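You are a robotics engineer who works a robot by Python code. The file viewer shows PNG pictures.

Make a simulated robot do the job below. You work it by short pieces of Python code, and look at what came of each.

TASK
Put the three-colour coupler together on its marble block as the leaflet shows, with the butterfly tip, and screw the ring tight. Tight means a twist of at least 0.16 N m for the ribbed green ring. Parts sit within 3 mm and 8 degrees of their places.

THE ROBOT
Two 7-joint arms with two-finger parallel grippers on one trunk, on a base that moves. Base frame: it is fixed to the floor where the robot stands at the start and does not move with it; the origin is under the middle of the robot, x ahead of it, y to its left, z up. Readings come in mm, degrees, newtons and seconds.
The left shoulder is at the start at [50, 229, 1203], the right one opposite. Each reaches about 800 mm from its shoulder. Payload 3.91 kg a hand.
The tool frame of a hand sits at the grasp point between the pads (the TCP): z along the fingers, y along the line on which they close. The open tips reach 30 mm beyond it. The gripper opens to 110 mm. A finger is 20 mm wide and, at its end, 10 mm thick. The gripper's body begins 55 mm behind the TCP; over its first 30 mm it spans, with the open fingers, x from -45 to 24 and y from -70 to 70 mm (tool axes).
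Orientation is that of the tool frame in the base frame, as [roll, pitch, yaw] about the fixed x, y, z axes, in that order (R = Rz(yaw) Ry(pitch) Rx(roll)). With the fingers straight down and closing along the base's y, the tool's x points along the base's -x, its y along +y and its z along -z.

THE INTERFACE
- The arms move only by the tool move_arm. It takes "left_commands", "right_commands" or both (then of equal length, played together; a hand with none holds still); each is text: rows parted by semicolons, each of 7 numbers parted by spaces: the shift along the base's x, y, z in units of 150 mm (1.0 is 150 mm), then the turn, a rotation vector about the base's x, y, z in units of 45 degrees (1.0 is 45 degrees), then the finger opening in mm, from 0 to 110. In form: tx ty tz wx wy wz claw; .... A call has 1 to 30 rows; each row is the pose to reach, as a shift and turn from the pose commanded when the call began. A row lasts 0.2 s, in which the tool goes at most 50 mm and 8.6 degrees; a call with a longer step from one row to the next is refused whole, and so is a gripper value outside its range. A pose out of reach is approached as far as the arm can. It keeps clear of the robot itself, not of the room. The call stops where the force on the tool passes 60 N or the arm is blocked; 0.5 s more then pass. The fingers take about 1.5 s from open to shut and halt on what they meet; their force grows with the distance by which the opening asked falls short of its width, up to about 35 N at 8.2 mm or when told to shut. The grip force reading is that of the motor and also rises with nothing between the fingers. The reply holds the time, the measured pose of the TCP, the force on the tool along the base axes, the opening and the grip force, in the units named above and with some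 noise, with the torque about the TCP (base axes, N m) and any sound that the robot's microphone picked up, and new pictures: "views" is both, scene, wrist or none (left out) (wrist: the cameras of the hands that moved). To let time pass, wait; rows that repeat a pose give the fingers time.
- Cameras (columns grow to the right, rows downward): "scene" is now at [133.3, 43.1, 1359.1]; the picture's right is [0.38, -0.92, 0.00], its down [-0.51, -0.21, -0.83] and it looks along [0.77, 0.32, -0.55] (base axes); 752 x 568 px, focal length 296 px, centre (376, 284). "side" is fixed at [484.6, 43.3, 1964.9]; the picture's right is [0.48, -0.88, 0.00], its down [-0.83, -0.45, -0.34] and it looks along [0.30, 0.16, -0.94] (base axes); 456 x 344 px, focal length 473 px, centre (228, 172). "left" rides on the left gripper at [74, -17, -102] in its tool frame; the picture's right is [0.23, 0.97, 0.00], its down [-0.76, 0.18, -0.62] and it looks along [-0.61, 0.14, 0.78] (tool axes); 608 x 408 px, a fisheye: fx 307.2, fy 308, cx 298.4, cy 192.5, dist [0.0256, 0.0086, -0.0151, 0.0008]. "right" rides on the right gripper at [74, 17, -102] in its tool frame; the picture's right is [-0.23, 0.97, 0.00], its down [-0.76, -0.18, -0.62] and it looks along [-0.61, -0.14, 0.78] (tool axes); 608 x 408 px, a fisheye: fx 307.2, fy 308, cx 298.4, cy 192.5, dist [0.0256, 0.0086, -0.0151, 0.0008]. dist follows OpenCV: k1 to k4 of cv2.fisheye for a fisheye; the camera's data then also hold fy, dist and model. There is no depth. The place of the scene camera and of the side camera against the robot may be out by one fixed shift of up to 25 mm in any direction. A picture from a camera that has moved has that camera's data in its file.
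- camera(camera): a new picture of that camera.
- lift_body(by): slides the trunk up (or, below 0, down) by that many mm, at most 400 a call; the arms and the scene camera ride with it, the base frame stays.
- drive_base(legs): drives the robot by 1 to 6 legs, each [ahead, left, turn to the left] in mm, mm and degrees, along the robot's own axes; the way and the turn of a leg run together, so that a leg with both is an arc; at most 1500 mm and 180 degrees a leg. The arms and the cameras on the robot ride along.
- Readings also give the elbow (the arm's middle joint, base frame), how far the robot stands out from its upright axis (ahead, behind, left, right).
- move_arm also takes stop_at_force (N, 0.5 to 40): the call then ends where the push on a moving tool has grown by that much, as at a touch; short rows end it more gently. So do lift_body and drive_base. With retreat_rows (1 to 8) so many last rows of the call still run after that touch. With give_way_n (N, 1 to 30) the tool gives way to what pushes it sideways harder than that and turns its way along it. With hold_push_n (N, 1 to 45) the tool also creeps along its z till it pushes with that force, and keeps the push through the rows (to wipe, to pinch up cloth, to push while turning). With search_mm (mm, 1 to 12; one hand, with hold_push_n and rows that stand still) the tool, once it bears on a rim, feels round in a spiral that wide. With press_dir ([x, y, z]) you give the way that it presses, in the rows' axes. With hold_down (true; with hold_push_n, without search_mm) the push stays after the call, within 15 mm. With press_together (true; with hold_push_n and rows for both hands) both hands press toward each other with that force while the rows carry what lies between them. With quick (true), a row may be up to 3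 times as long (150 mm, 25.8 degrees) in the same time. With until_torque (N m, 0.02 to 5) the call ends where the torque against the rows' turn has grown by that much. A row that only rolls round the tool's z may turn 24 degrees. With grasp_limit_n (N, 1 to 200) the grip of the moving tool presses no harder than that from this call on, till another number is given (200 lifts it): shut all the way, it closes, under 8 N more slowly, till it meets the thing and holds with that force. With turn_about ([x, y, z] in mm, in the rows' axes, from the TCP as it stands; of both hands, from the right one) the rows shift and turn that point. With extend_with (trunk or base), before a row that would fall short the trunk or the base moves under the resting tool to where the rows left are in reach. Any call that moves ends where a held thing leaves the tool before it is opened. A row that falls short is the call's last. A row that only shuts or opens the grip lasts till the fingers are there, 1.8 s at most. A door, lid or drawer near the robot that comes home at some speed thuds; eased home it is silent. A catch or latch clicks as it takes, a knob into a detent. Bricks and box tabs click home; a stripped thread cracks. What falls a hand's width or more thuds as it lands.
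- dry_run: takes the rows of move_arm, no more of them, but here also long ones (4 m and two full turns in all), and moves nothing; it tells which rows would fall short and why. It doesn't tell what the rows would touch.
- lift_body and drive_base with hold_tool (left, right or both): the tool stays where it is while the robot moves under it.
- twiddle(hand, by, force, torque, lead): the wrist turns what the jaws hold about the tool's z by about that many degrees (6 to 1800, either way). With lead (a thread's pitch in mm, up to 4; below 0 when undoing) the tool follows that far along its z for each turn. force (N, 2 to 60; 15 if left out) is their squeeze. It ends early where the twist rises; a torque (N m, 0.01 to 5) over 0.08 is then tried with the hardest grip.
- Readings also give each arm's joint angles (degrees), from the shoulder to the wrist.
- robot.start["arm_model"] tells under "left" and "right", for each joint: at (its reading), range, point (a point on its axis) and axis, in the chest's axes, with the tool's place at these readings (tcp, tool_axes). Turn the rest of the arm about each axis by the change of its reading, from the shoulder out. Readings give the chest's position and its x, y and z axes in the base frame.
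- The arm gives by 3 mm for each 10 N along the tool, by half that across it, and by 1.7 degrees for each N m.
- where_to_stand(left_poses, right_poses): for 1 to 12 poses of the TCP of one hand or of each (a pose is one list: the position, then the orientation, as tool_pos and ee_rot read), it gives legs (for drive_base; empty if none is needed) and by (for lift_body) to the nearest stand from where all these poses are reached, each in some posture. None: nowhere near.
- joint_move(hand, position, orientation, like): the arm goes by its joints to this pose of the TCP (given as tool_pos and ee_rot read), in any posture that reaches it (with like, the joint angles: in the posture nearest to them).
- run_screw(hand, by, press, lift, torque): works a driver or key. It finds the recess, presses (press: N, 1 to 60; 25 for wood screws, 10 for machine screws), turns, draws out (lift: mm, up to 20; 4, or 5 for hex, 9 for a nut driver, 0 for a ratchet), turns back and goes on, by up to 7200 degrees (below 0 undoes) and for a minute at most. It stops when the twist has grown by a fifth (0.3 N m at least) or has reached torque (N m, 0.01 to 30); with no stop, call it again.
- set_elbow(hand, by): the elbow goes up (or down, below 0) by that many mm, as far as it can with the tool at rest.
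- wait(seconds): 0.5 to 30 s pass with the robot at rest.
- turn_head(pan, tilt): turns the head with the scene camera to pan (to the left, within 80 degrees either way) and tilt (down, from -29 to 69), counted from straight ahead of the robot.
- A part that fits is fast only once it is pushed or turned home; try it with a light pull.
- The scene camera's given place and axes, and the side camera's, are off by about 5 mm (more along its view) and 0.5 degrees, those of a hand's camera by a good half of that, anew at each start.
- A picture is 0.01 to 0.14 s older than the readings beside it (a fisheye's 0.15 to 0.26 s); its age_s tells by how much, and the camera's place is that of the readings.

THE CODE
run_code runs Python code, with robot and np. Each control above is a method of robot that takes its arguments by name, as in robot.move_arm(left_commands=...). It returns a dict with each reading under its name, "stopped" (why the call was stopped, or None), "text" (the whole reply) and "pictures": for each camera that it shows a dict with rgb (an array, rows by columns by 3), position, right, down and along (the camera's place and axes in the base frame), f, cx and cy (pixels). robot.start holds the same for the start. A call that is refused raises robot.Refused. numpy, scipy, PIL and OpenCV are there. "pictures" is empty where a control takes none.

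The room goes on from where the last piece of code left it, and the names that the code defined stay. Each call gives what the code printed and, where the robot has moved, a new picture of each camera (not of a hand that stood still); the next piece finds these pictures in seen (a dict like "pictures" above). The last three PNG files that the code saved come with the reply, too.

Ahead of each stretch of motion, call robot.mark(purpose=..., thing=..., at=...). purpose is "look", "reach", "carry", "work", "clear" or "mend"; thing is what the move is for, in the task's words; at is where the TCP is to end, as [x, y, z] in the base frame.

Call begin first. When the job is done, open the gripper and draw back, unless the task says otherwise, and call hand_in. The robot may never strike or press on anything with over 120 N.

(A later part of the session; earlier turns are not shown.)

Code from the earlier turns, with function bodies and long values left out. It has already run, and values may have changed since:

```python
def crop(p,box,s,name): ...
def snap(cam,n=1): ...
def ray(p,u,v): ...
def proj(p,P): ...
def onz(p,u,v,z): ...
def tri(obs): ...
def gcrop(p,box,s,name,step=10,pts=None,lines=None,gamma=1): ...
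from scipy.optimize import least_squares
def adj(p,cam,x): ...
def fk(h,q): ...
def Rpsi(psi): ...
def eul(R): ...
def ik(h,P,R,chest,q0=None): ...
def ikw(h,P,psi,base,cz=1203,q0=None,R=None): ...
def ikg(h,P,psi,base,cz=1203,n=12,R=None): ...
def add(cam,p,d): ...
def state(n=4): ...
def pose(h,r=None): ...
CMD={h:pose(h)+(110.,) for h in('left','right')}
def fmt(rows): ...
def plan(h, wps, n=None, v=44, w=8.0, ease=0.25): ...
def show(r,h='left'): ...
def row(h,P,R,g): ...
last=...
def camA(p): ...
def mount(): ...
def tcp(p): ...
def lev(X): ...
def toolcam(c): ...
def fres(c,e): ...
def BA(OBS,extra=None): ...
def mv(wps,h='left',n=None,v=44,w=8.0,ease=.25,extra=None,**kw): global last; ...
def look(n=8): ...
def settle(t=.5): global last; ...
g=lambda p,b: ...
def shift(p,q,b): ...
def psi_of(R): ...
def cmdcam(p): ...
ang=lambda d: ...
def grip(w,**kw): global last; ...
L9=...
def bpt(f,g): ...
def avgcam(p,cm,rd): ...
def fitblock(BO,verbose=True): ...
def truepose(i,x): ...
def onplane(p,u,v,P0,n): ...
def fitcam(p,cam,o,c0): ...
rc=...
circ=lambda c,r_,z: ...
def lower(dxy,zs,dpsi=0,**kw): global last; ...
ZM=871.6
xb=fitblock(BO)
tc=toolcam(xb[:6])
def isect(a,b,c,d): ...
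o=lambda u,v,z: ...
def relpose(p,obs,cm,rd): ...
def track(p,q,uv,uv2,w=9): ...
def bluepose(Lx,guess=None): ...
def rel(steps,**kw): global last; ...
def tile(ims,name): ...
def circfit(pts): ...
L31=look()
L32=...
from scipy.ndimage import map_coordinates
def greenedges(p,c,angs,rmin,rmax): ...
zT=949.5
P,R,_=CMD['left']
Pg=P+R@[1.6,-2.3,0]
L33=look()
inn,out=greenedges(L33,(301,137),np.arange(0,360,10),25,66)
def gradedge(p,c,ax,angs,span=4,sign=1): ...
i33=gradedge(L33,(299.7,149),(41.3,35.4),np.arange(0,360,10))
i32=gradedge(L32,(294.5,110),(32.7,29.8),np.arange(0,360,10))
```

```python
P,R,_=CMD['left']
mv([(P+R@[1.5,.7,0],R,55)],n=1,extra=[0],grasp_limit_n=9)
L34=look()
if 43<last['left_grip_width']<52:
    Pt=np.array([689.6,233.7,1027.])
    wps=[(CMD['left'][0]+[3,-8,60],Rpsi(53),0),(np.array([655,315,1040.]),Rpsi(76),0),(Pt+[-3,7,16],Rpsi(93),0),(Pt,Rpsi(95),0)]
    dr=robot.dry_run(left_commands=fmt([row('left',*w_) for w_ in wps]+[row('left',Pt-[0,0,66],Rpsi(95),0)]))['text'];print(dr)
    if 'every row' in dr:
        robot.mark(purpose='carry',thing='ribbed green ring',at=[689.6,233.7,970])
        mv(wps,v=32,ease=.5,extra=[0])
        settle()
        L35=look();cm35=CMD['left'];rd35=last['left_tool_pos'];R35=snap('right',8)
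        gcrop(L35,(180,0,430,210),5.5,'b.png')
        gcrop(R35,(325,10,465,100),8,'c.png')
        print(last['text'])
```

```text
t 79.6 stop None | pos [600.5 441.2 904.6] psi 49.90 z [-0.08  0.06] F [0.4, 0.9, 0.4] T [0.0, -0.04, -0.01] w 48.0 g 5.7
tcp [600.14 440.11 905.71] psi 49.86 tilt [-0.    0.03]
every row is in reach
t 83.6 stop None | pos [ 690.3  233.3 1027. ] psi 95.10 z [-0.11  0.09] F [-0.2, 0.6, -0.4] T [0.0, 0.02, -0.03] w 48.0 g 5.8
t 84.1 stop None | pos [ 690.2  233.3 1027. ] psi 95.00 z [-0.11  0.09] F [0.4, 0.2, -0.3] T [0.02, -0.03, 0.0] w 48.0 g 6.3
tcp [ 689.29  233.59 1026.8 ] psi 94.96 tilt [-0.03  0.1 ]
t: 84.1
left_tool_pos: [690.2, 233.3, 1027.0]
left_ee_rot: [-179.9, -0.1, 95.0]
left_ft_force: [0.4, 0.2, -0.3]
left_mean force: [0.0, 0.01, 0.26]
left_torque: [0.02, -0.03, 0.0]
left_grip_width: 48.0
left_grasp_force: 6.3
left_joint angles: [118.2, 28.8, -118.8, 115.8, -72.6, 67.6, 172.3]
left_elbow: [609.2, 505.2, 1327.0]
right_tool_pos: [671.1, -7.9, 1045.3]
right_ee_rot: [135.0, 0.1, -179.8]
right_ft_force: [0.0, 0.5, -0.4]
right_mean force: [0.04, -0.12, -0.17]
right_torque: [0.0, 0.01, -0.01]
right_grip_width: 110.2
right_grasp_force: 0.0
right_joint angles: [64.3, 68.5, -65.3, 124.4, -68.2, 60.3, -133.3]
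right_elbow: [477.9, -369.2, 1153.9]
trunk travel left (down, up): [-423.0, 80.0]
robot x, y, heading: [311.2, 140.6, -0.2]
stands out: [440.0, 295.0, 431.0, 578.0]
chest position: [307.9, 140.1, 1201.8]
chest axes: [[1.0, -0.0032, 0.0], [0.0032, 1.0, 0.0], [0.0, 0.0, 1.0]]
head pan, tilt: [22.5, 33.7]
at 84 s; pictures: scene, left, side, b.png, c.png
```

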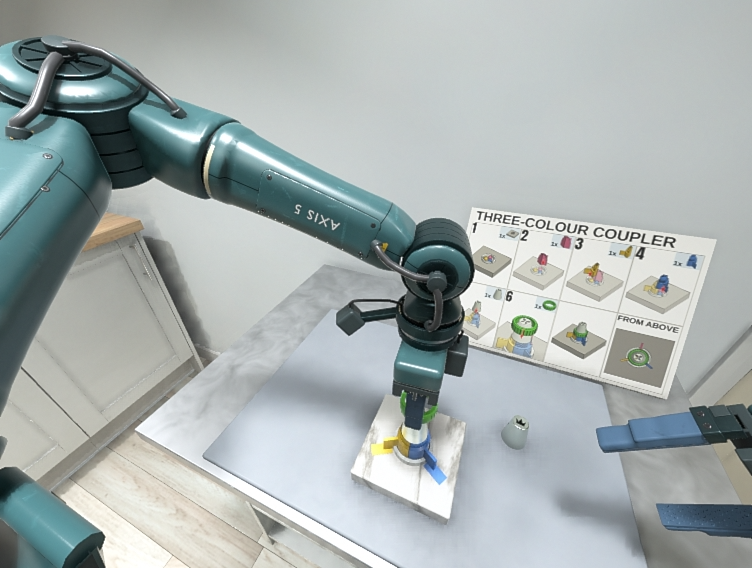

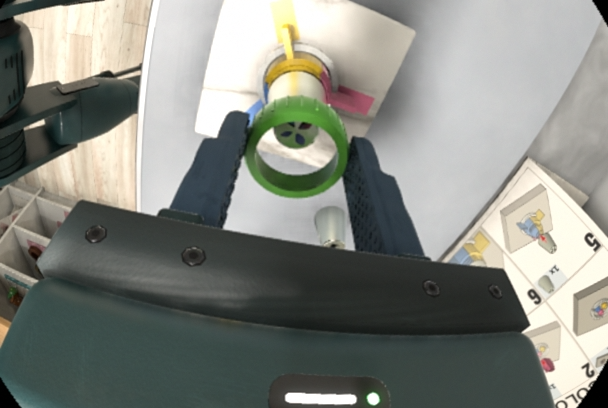

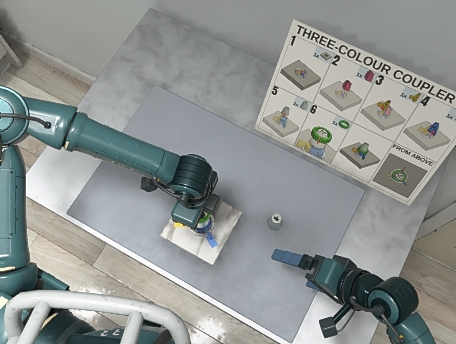

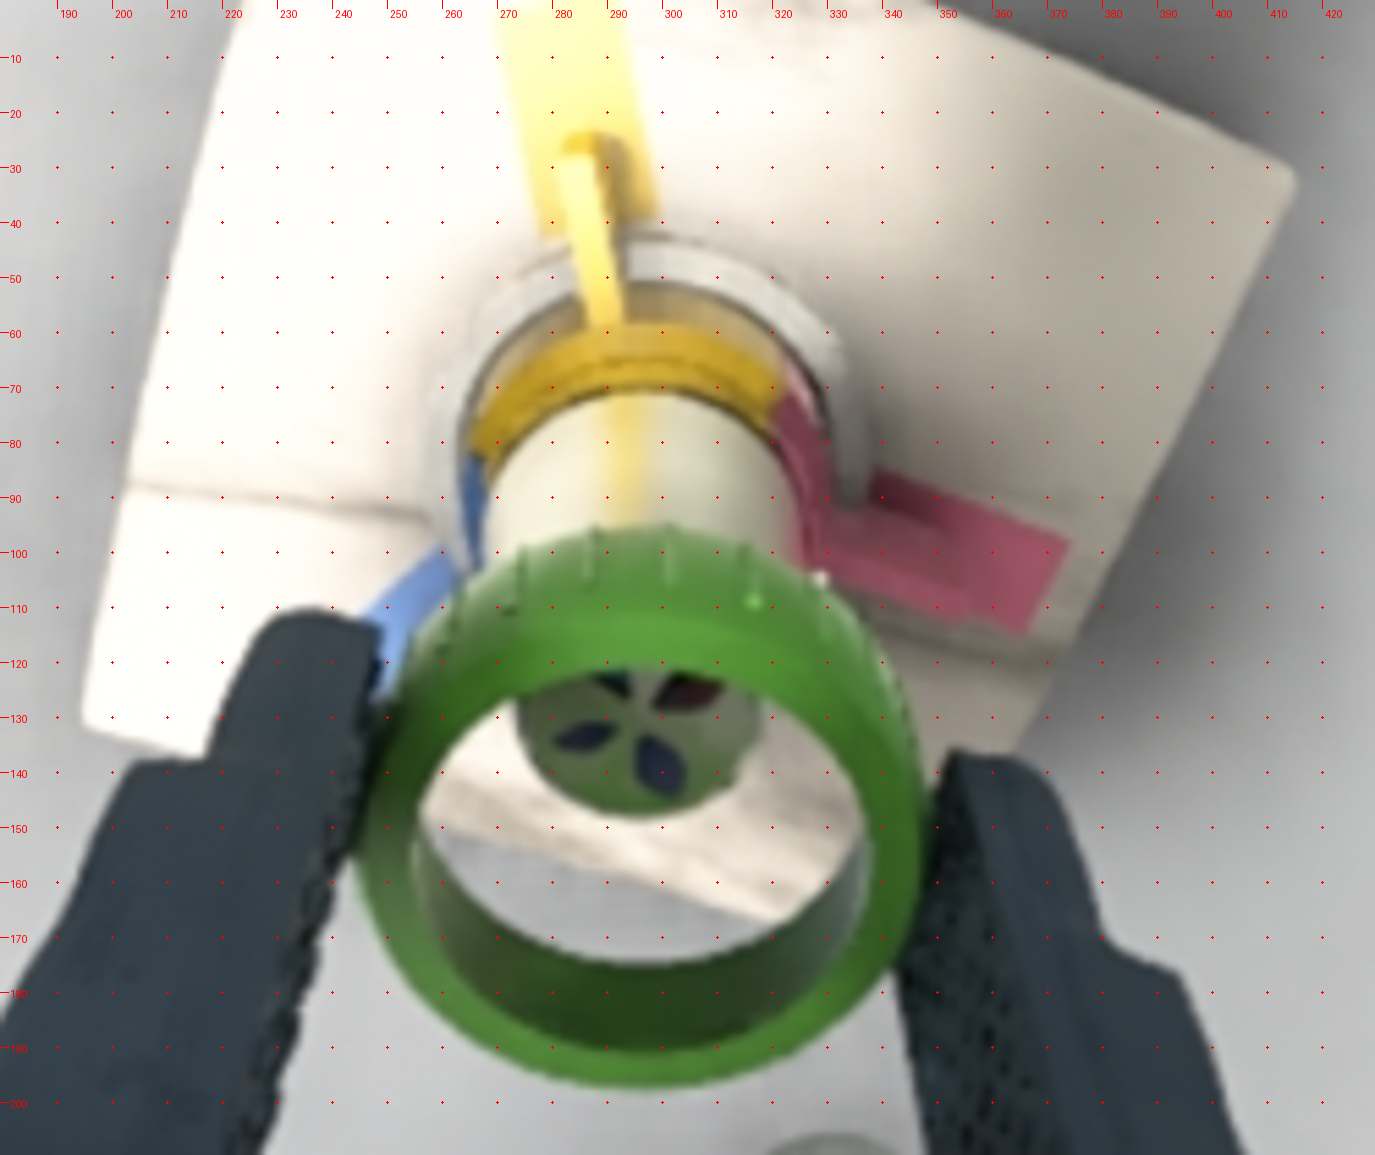

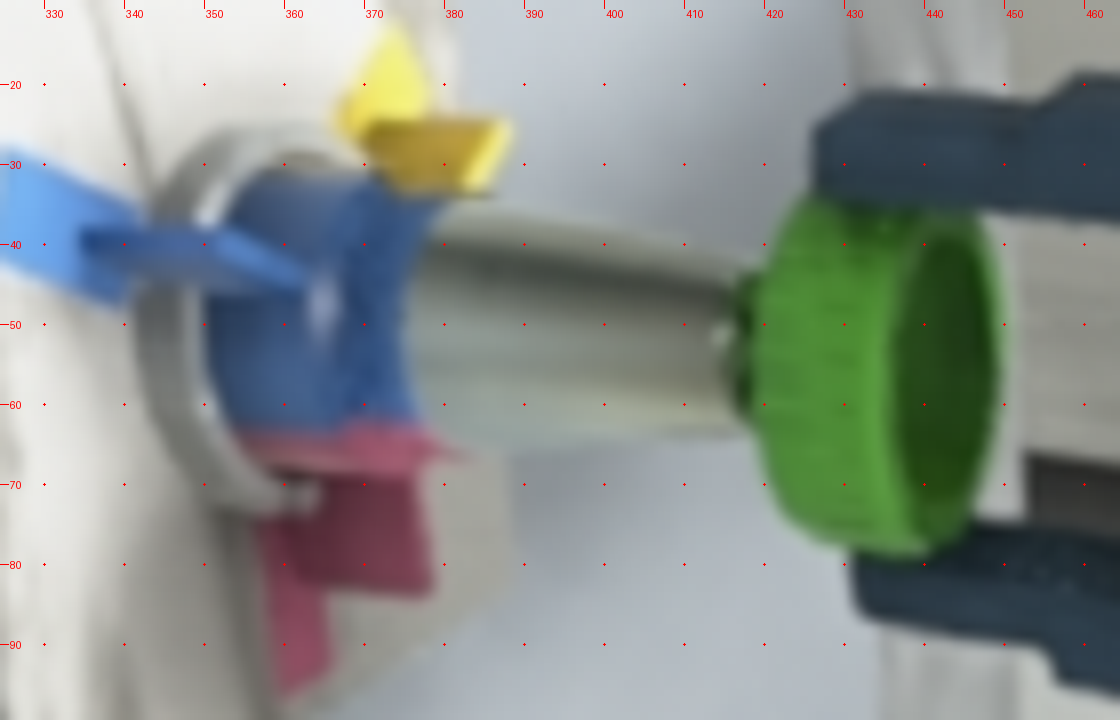

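```python
zb=34.2
i34=gradedge(L34,(296.5,155.7),(42,35),np.arange(0,360,10))
rc_=circfit([o(*uv,zb-16.5) for uv in i34]);print('ring at grasp',rc_)
print('ring now',circfit([o(*uv,zb-16.5) for uv in[(296,120.7),(272,127),(260,139),(254.3,155),(260,172.5),(276,186),(296,191),(318,186),(333,172),(338.5,156),(332,137.5),(320,126.5)]]))
print('inner bottom',circfit([o(*uv,zb) for uv in[(256,149),(262,159),(272,168),(284,173.3),(297,175),(310,173),(322,167),(331,158),(336,150)]]))
P,R,pp=relpose(L35,{('mi','y',1):(278,43.3),('mi','y',-1):(300,39),('mo','p',1):(374.5,98),('mo','p',-1):(365.7,115.3),('mi','p',1):(338.7,84.3),('c',1,1):(417,31),('c',-1,-1):(194,131.7)},cm35[0],rd35)
print(P,psi_of(R),'centre in tool',R.T@(xb[15:18]+[0,0,35]-P))
sh=circfit([onz(pp,u_,v_,xb[17]+27)-xb[15:18] for u_,v_ in[(263.3,90),(265,80),(270,70),(279,62.3),(296,58),(309,60.7),(322,69),(328,78),(331,90)]]);print('shoulder',sh)
print('tip top',circfit([onz(pp,u_,v_,xb[17]+83.6)-xb[15:18] for u_,v_ in[(273.3,128),(276,137),(284,145),(296,148.3),(307,145.5),(315,137),(318,128)]]))
print('tip base',circfit([onz(pp,u_,v_,xb[17]+38.6)-xb[15:18] for u_,v_ in[(267.5,97),(270,86),(277,77),(286,72),(296,70.5),(306,72.5),(315,78),(322,87),(324.7,98)]]))
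```

```text
ring at grasp (array([-1.84,  0.14]), 18.52, 0.12)
ring now (array([-1.69,  0.23]), 18.71, 0.13)
inner bottom (array([-2.04, -0.01]), 20.67, 0.1)
fit [ 0.17 -1.11 -0.01  0.03  0.02 -0.02] 1.153089449854892
[ 689.61  234.48 1026.22] 94.98571324771709 centre in tool [-1.26 -0.35 92.61]
shoulder (array([-0.32,  1.16]), 22.88, 0.21)
tip top (array([-0.35,  0.49]), 11.48, 0.14)
tip base (array([-0.6 ,  0.25]), 18.42, 0.14)
at 84 s; pictures: none, as the robot has not moved
```

```python
ringT=np.array([-1.8,.1,0])
P0,R0_,g=CMD['left'];R1_=Rpsi(85)
cen=P0+R0_@[-.8,-.6,0]
d=cen-R1_@ringT-P0;print(d)
robot.mark(purpose='carry',thing='ribbed green ring',at=[*(P0+d)[:2],970])
lower(d[:2],[1024,1019.5,1015,1010,1005,1000,995,990,985.5,981.5,978,975.5,973.5,971.5,970,968.5,967,965.5,965.5],dpsi=-10,stop_at_force=3)
L36=look();R36=snap('right',8)
gcrop(L36,(190,20,420,240),5.5,'b.png')
gcrop(R36,(325,10,465,100),8,'c.png')
print(last['text'])
```

```text
[-0.47  0.95  0.  ]
t 88.2 stop stopped in row 18 (left hand): the force on the tool changed by as much as was asked; the commanded pose now lies on the row's line, as far along as the tool got | pos [688.5 233.7 969.5] psi 84.90 z [0.01 0.1 ] F [0.6, -0.2, -0.2] T [0.0, 0.02, -0.02] w 47.9 g 5.4
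tcp [689.05 232.58 969.1 ] psi 84.84 tilt [-0.08  0.03]
t: 88.2
left_tool_pos: [688.5, 233.7, 969.5]
left_ee_rot: [180.0, -0.1, 84.9]
left_ft_force: [0.6, -0.2, -0.2]
left_torque: [0.0, 0.02, -0.02]
left_grip_width: 47.9
left_grasp_force: 5.4
left_joint angles: [111.0, 27.3, -122.0, 115.4, -81.1, 62.9, 165.7]
left_elbow: [625.6, 495.0, 1294.3]
right_tool_pos: [671.0, -7.9, 1045.3]
right_ee_rot: [135.0, 0.1, -179.8]
right_ft_force: [0.2, -0.8, -0.1]
right_torque: [-0.01, 0.01, 0.02]
right_grip_width: 110.2
right_grasp_force: 0.1
right_joint angles: [64.3, 68.5, -65.3, 124.4, -68.2, 60.3, -133.3]
right_elbow: [477.9, -369.2, 1153.9]
left joints allow a turn about the tool's z of: [330.0, -20.0]
trunk travel left (down, up): [-422.0, 81.0]
robot x, y, heading: [311.2, 140.6, -0.2]
stands out: [439.0, 295.0, 424.0, 578.0]
chest position: [307.9, 140.1, 1201.8]
chest axes: [[1.0, -0.0032, 0.0], [0.0032, 1.0, 0.0], [0.0, 0.0, 1.0]]
head pan, tilt: [22.5, 33.7]
stopped in row 18 (left hand): the force on the tool changed by as much as was asked; the commanded pose now lies on the row's line, as far along as the tool got
at 88 s; pictures: scene, left, side, b.png, c.png
```

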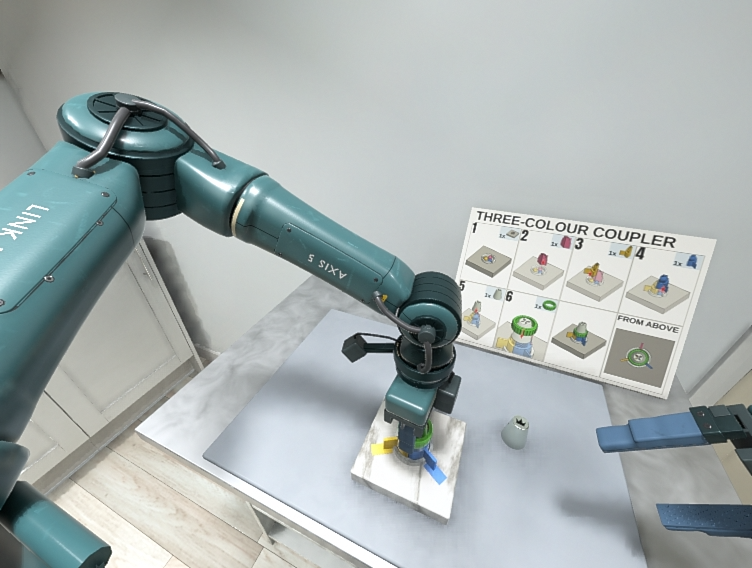

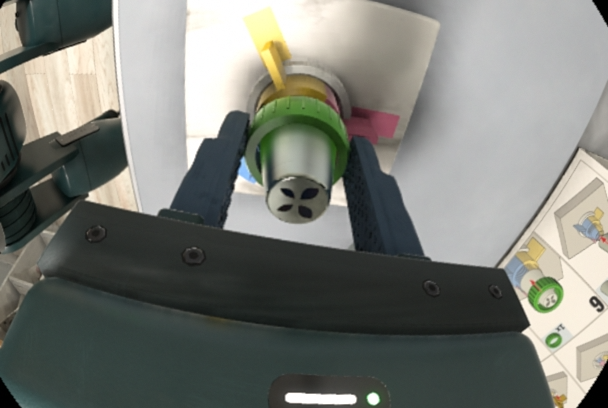

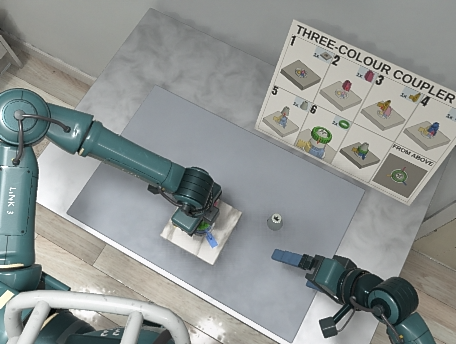

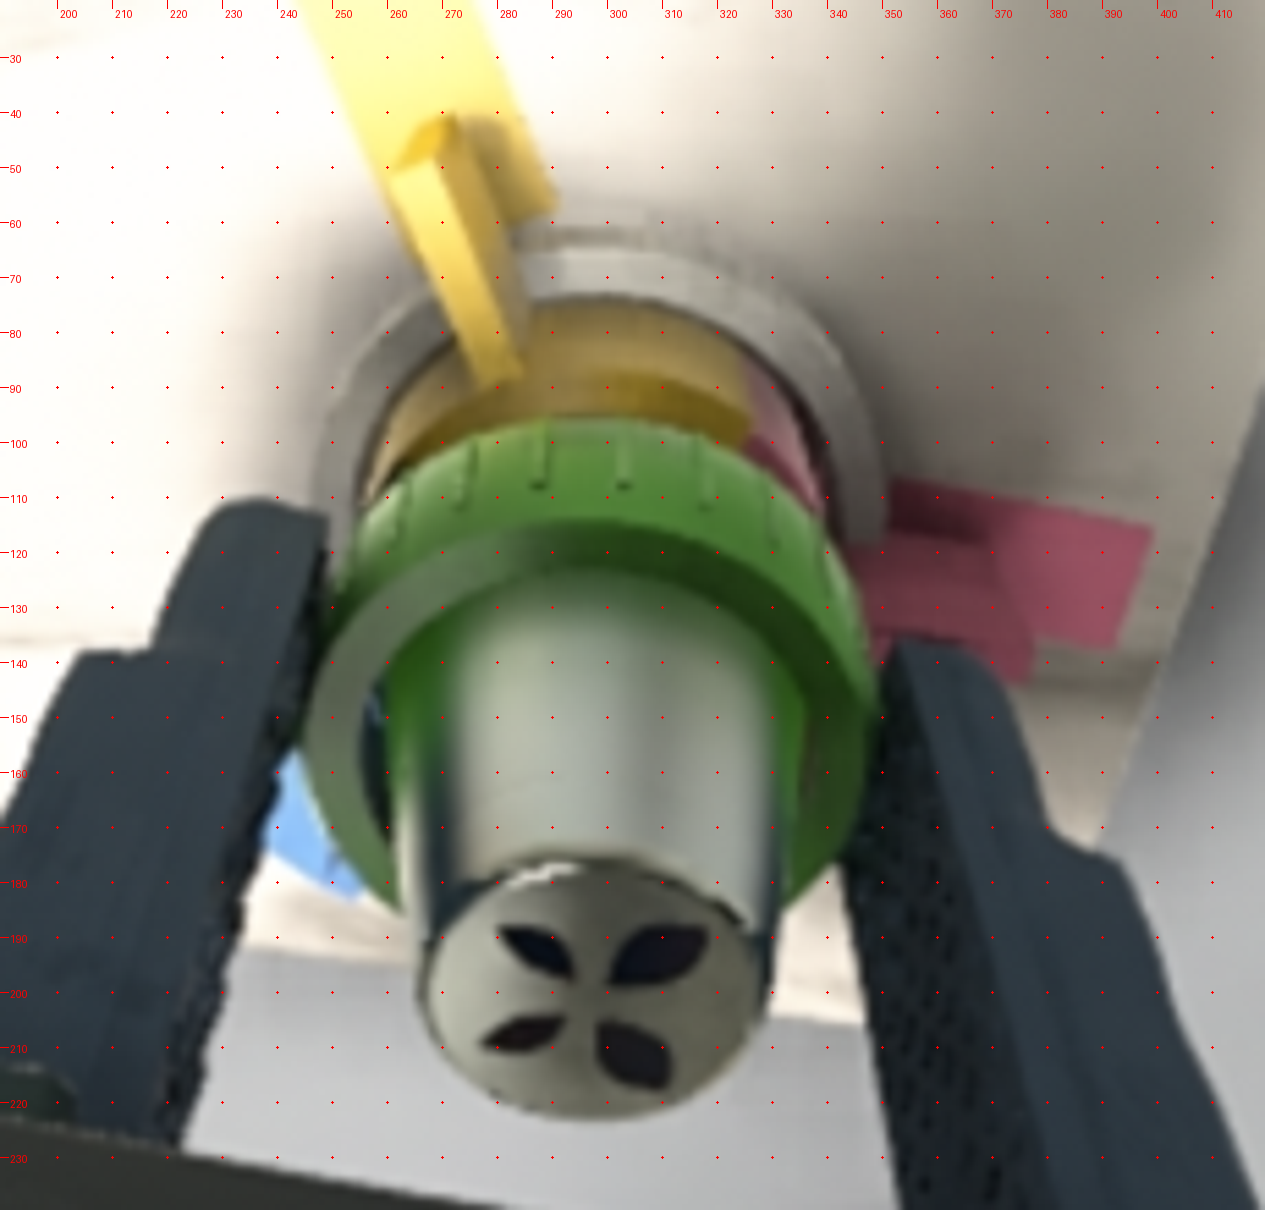

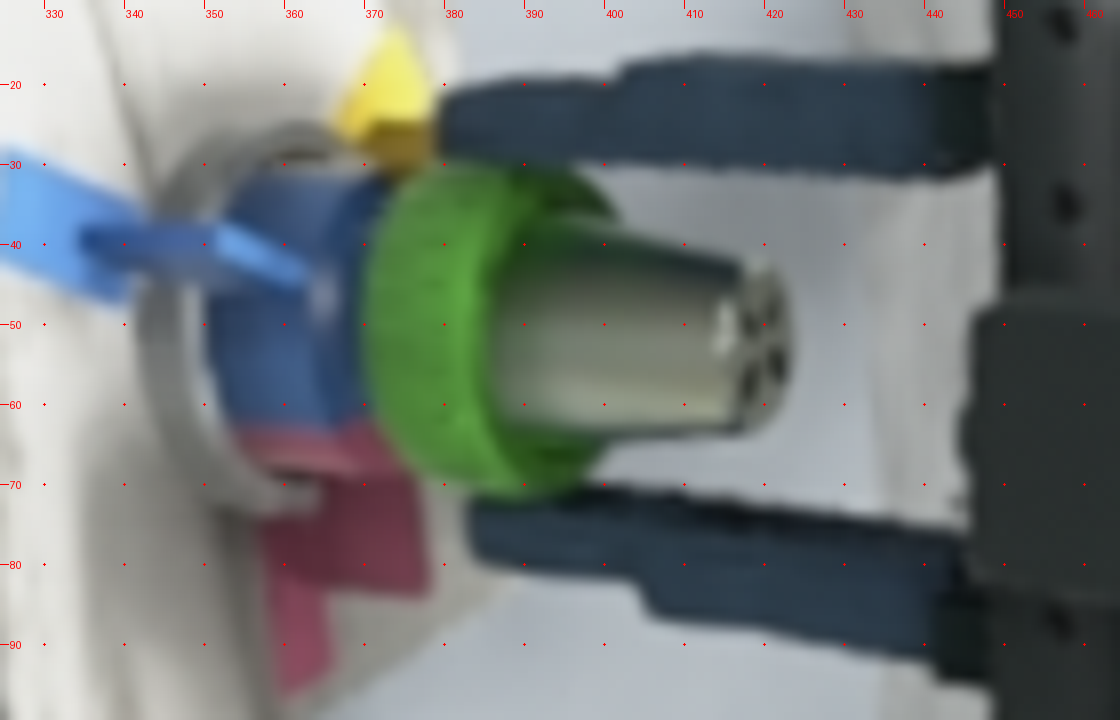

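```python
gcrop(L36,(230,0,300,60),10,'a.png',gamma=1.6)
P,R,pp=relpose(L36,{('mi','y',-1):(291.7,57),('mo','p',1):(399.7,115.3),('mo','p',-1):(392.5,137.7),('mi','p',1):(351.8,105.5),('mo','b',1):(254,184),('c',1,1):(441,24)},CMD['left'][0],last['left_tool_pos'])
print(P,psi_of(R),'centre in tool',R.T@(xb[15:18]+[0,0,35]-P))
print('tip top',circfit([onz(pp,u_,v_,xb[17]+83.6)-xb[15:18] for u_,v_ in[(266,200),(270,211),(282,220),(297,223.5),(313,220.5),(324,212),(329,200),(322,183),(310,176),(296,174),(280,177.5)]]))
tile([gcrop(L35,(235,85,360,205),6,None,gamma=.7),gcrop(L36,(235,85,360,205),6,None,gamma=.7)],'b.png')
def cyl(p,c,specs): return [proj(p,circ(c,r_,c[2]+z)) for r_,z in specs]
B=xb[15:18].copy();B[2]=898.8
c35=np.array([689.85,232.7,1026.3-34.2]);c36=P+R@[-1.8,.1,34.2];print(c36-B)
sp=[(24.3,0),(22.6,17),(18.5,17)]
tile([gcrop(R35,(400,20,460,90),12,None,gamma=.7,lines=cyl(rc,c35,sp)),gcrop(R36,(355,15,415,85),12,None,gamma=.7,lines=cyl(rc,c36,sp))],'c.png')
```

```text
fit [-0.35 -0.57 -0.47  0.07 -0.08  0.18] 5.389855218569366
[688.26 234.43 969.29] 84.64209469171286 centre in tool [-0.98  1.16 35.68]
tip top (array([-0.54,  0.64]), 11.74, 0.11)
[-1.13 -0.72 36.28]
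at 88 s; pictures: a.png, b.png, c.png
```

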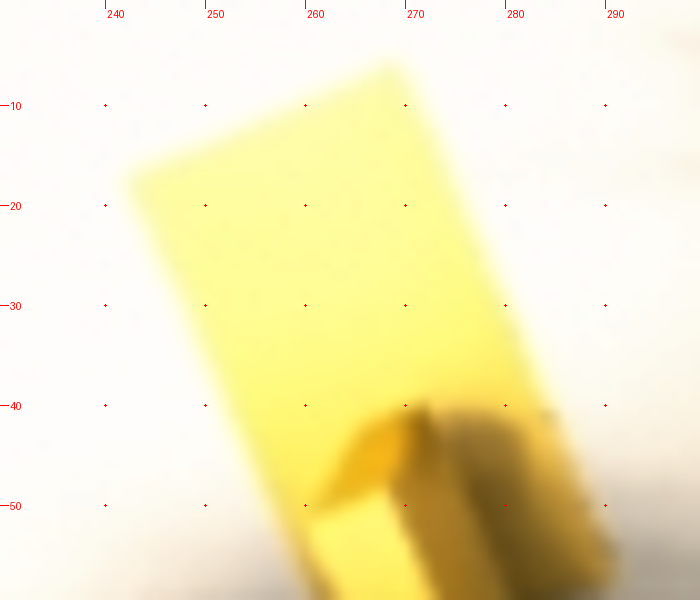

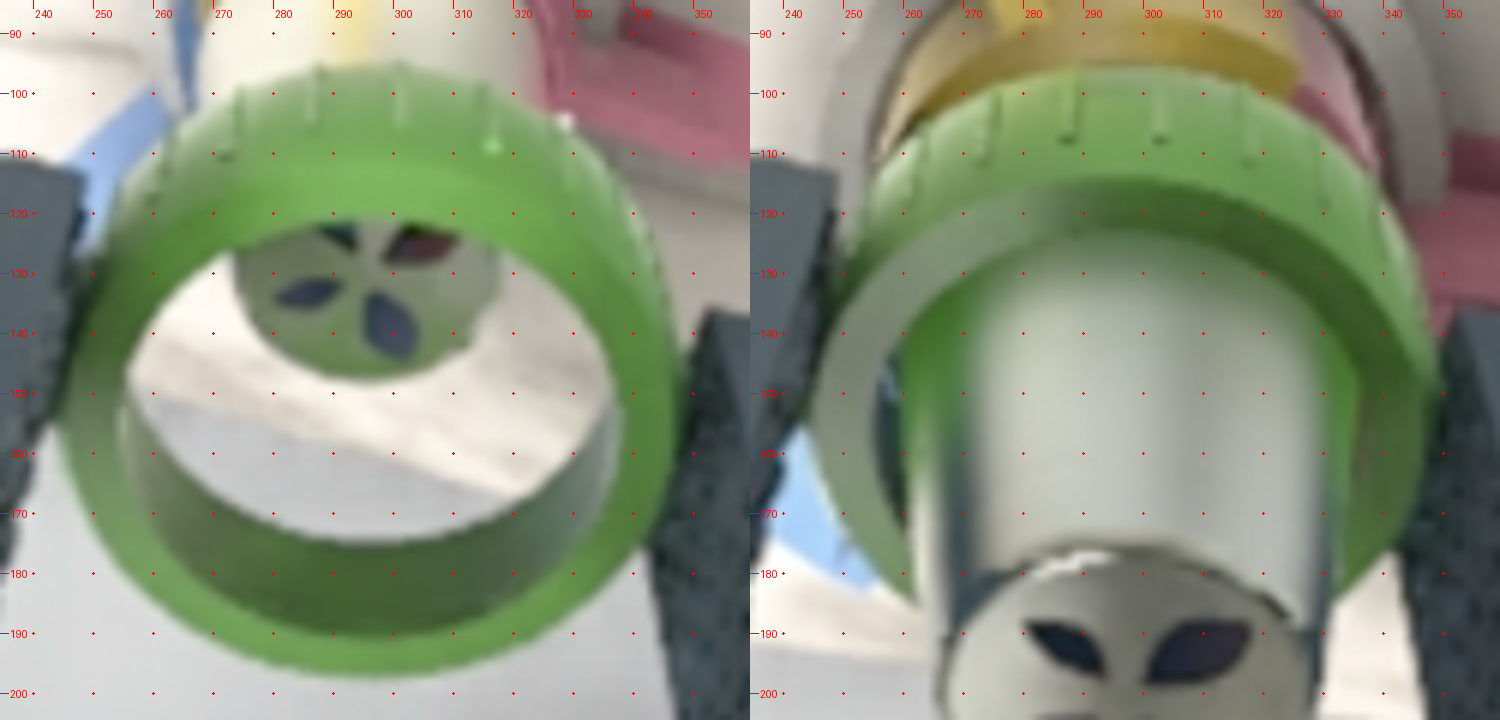

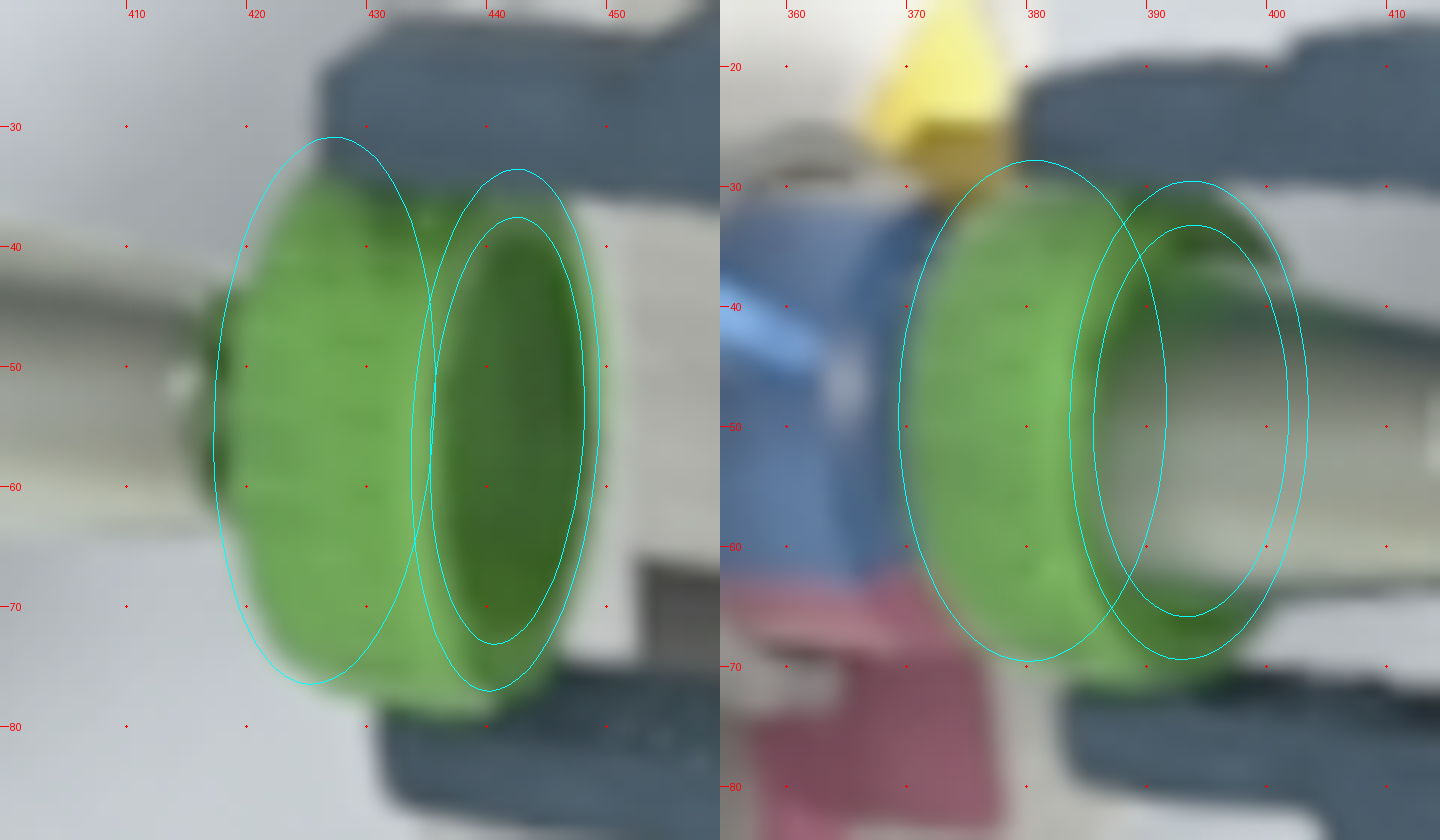

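```python
P,R,pp=relpose(L36,{('mi','y',-1):(291.7,57),('mo','y',1):(242,17),('mo','y',-1):(269.5,5.3),('mo','p',1):(399.7,115.3),('mo','p',-1):(392.5,137.7),('mi','p',1):(351.8,105.5)},CMD['left'][0],last['left_tool_pos'])
print(P,psi_of(R),'centre in tool',R.T@(xb[15:18]+[0,0,35]-P))
zs=P[2]-xb[17]
print('tip top tool',circfit([o(u_,v_,zs-83.6) for u_,v_ in[(266,200),(270,211),(282,220),(297,223.5),(313,220.5),(324,212),(329,200),(322,183),(310,176),(296,174),(280,177.5)]]))
print('shoulder tool',circfit([o(u_,v_,zs-27) for u_,v_ in[(257,112),(262,103),(269,95.5),(276,90.7),(286,87.5),(298,86.5),(311,89),(320,93),(327,99),(333,106),(338,115)]]))
def ringfit(sets,x0,fix=None):
    def f(x):
        n=np.array([x[3],x[4],1.]);n/=np.linalg.norm(n);r_=[]
        for pts,rad,h in sets:
            c=x[:3]-n*h
            r_+=[np.linalg.norm(onplane(tc,*uv,c,n)-c)-rad for uv in pts]
        return np.r_[r_,(x[2]-34.2)*.2,x[4]*5]
    s=least_squares(f,x0);return s.x[:3],np.degrees(s.x[3:]),np.std(s.fun)
aa=np.r_[np.arange(140,401,10)]
i36=gradedge(L36,(296.5,156.5),(42,34),np.arange(200,341,10),span=3,sign=-1)
print(i36.T)
s36=[([(254.8,155),(256.5,164),(260.5,173),(257,144),(264,134.5),(273,128),(284,124),(297,122.5),(310,124.3),(322,130),(331,138),(337,148)],18.6,16.5),
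([(244.3,156),(247,168),(253,178),(262,186.5),(247,142),(256,129),(268,120.3),(282,115),(297,113.5),(312,115.7),(326,122),(338,132),(345,143)],23.0,16.5),
([(255,114),(263,106),(275,99.3),(288,95.8),(302,95.5),(316,98.5),(329,106),(338,116)],24.3,0.3)]
s35=[([(296,120.7),(272,127),(260,139),(254.3,155),(260,172.5),(276,186),(296,191),(318,186),(333,172),(338.5,156),(332,137.5),(320,126.5)],18.6,16.5),
([(244.3,157),(247,170),(255,182),(268,191.5),(282,196),(297,197.5),(312,195.7),(326,190),(340,178),(297,111.5),(312,113.7),(282,113)],23.0,16.5),
([(254,114.5),(262,106),(274,99),(288,95.5),(301,95.2),(315,98),(328,105),(338,116)],24.3,0.3)]
print(ringfit(s35,[-1.8,0,34.2,0,0]));print(ringfit(s36,[-1.8,0,34.2,0,0]))
```

```text
fit [ 0.01 -0.56  0.21  0.02 -0.01 -0.01] 0.9423780062860487
[688.84 233.97 968.83] 84.83906587066596 centre in tool [-0.53  0.57 35.23]
tip top tool (array([0.06, 0.44]), 11.69, 0.12)
shoulder tool (array([ 1.31, -0.62]), 21.63, 0.17)
[[259.91 262.84 266.81 271.66 277.24 283.37 289.42 296.5  303.58 310.29 316.75 322.63 327.6  331.42 334.91]
 [145.72 140.77 136.33 132.54 129.5  127.29 123.99 123.   123.99 125.83 128.11 131.29 135.38 140.18 145.18]]
(array([-1.7 , -0.24, 33.79]), array([-0.14, -1.2 ]), np.float64(0.2417631972371372))
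(array([-1.8 ,  0.02, 34.2 ]), array([ 1.89, -0.51]), np.float64(0.19149264267884208))
at 88 s; pictures: none, as the robot has not moved
```

```python
d=CMD['left'][1]@[1.4,.45,0]
rel([d*.6+[0,0,0],d,d+[0,0,-.7],d+[0,0,-1.4],d+[0,0,-1.4],d+[0,0,-1.4]],stop_at_force=7)
L37=look();R37=snap('right',8)
o36={('mi','y',-1):(291.7,57),('mo','y',1):(242,17),('mo','y',-1):(269.5,5.3),('mo','p',1):(399.7,115.3),('mo','p',-1):(392.5,137.7),('mi','p',1):(351.8,105.5)}
o37={k:track(L36,L37,v,np.array(v)+[-1.5,3],w=5) for k,v in o36.items()};print(np.array(list(o37.values())).T)
P,R,pp=relpose(L37,o37,CMD['left'][0],last['left_tool_pos'])
print(P,psi_of(R),'centre in tool',R.T@(xb[15:18]+[0,0,35]-P))
tile([gcrop(L36,(235,75,360,230),6,None,gamma=.7),gcrop(L37,(235,75,360,230),6,None,gamma=.7)],'b.png')
tile([gcrop(R36,(355,15,425,85),10,None,gamma=.7),gcrop(R37,(355,15,425,85),10,None,gamma=.7)],'c.png')
print(last['text'][:260])
```

```text
t 89.5 stop None | pos [690.2 235.1 967.8] psi 84.90 z [-0.09  0.11] F [0.4, 0.1, 0.1] T [-0.02, 0.02, 0.02] w 47.9 g 5.4
tcp [689.81 233.79 967.59] psi 84.90 tilt [-0.09  0.03]
[[290.02 240.3  267.73 398.38 390.87 350.16]
 [ 59.7   19.72   8.03 117.49 140.09 108.03]]
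fit [-0.22 -0.18 -0.56  0.01 -0.01  0.01] 0.7667575322196285
[689.58 235.43 968.14] 84.88229622917248 centre in tool [-2.06 -0.04 34.53]
t: 89.5
left_tool_pos: [690.2, 235.1, 967.8]
left_ee_rot: [-179.9, -0.1, 84.9]
left_ft_force: [0.4, 0.1, 0.1]
left_mean force: [-0.02, 0.18, -0.22]
left_torque: [-0.02, 0.02, 0.02]
left_grip_width: 47.9
left_grasp_force: 5.4
left_joint angles: [110.9, 27.5, -1
at 90 s; pictures: scene, side, b.png, c.png
```

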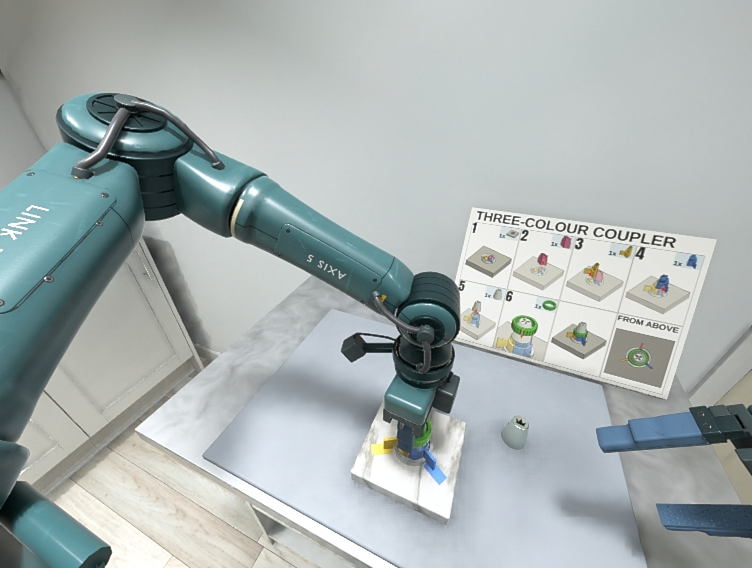

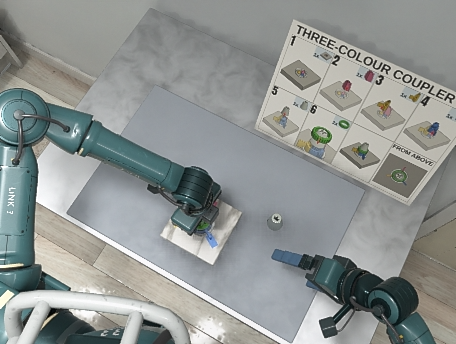

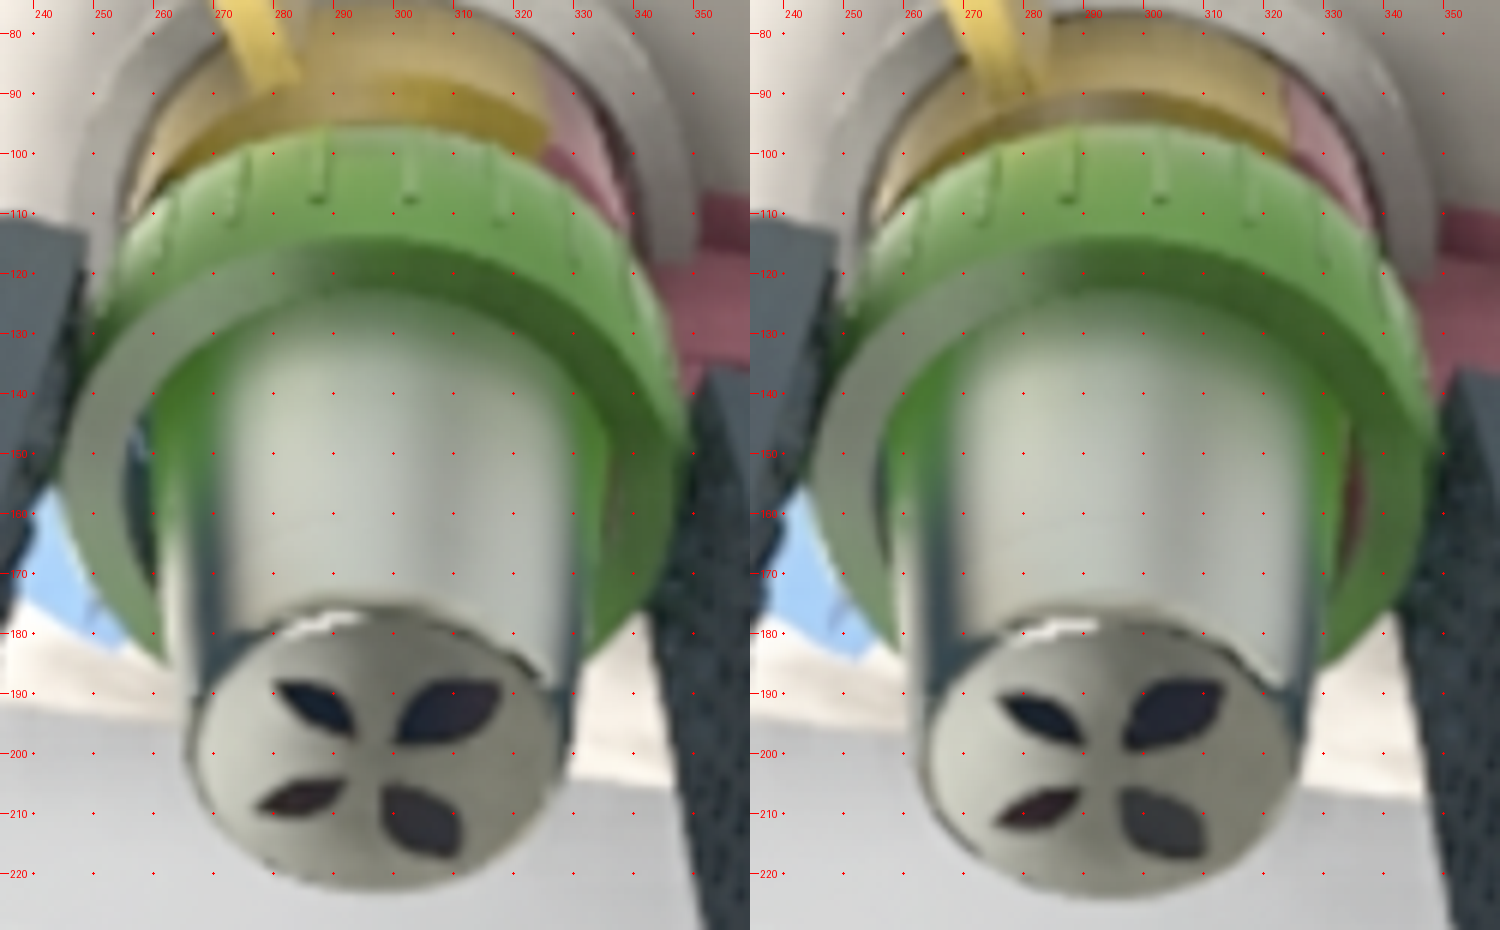

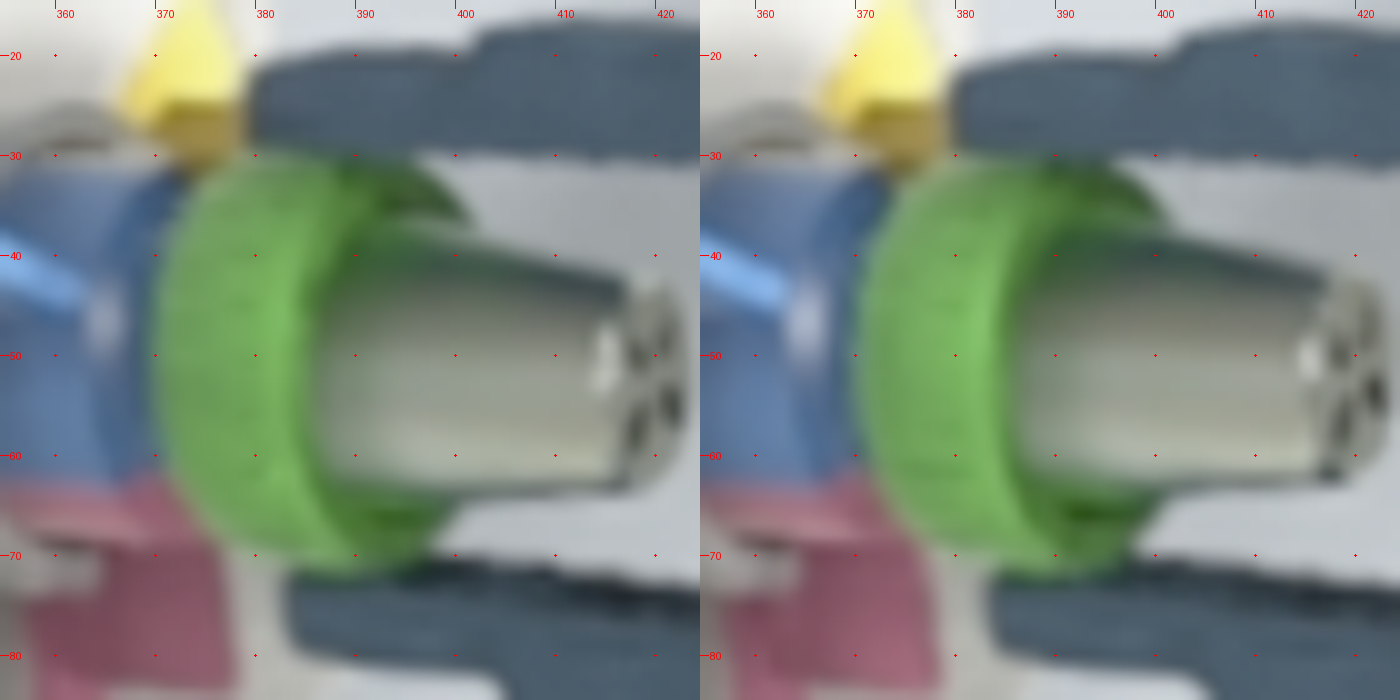

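```python
rel([np.array([0,0,-z]) for z in(1,2,3,4,5,6,6,6)],stop_at_force=3)
L38=look();R38=snap('right',8)
o38={k:track(L37,L38,v,np.array(v)+[0,1],w=5) for k,v in o37.items()};print(np.array(list(o38.values())).T)
P,R,pp=relpose(L38,o38,CMD['left'][0],last['left_tool_pos'])
print(P,psi_of(R),'centre in tool',R.T@(xb[15:18]+[0,0,35]-P))
tile([gcrop(L37,(235,75,360,235),6,None,gamma=.7),gcrop(L38,(235,75,360,235),6,None,gamma=.7)],'b.png')
tile([gcrop(R37,(355,15,425,85),10,None,gamma=.7),gcrop(R38,(355,15,425,85),10,None,gamma=.7)],'c.png')
print(last['text'])
```

```text
t 90.8 stop stopped in row 4 (left hand): the force on the tool changed by as much as was asked; the commanded pose now lies on the row's line, as far along as the tool got | pos [690.3 235.3 966.8] psi 84.80 z [-0.2   0.02] F [-1.5, -1.2, 0.1] T [-0.08, 0.1, 0.03] w 47.5 g 10.2
tcp [688.74 233.75 968.09] psi 84.83 tilt [-0.19  0.01]
[[290.22 240.16 267.65 398.73 391.66 350.66]
 [ 60.04  19.84   8.15 117.86 140.42 108.45]]
fit [-0.1  -0.33 -0.59  0.01 -0.02  0.02] 1.1448054291255971
[689.56 235.4  967.48] 84.79911847454545 centre in tool [-2.01  0.04 33.87]
t: 90.8
left_tool_pos: [690.3, 235.3, 966.8]
left_ee_rot: [-179.8, 0.0, 84.8]
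left_ft_force: [-1.5, -1.2, 0.1]
left_torque: [-0.08, 0.1, 0.03]
left_grip_width: 47.5
left_grasp_force: 10.2
left_joint angles: [110.7, 27.5, -122.1, 115.2, -81.3, 62.8, 165.3]
left_elbow: [631.2, 496.5, 1293.0]
right_tool_pos: [670.9, -7.9, 1045.3]
right_ee_rot: [135.0, 0.1, -179.8]
right_ft_force: [-0.2, 0.8, -0.4]
right_torque: [-0.02, -0.01, -0.03]
right_grip_width: 110.2
right_grasp_force: 0.1
right_joint angles: [64.3, 68.5, -65.3, 124.4, -68.2, 60.3, -133.3]
right_elbow: [477.9, -369.2, 1153.9]
left joints allow a turn about the tool's z of: [330.0, -20.0]
trunk travel left (down, up): [-422.0, 81.0]
robot x, y, heading: [311.2, 140.6, -0.2]
stands out: [440.0, 295.0, 425.0, 578.0]
chest position: [307.7, 140.0, 1201.8]
chest axes: [[1.0, -0.0032, 0.0002], [0.0032, 1.0, 0.0001], [-0.0002, -0.0001, 1.0]]
head pan, tilt: [22.5, 33.7]
stopped in row 4 (left hand): the force on the tool changed by as much as was asked; the commanded pose now lies on the row's line, as far along as the tool got
at 91 s; pictures: scene, side, b.png, c.png
```

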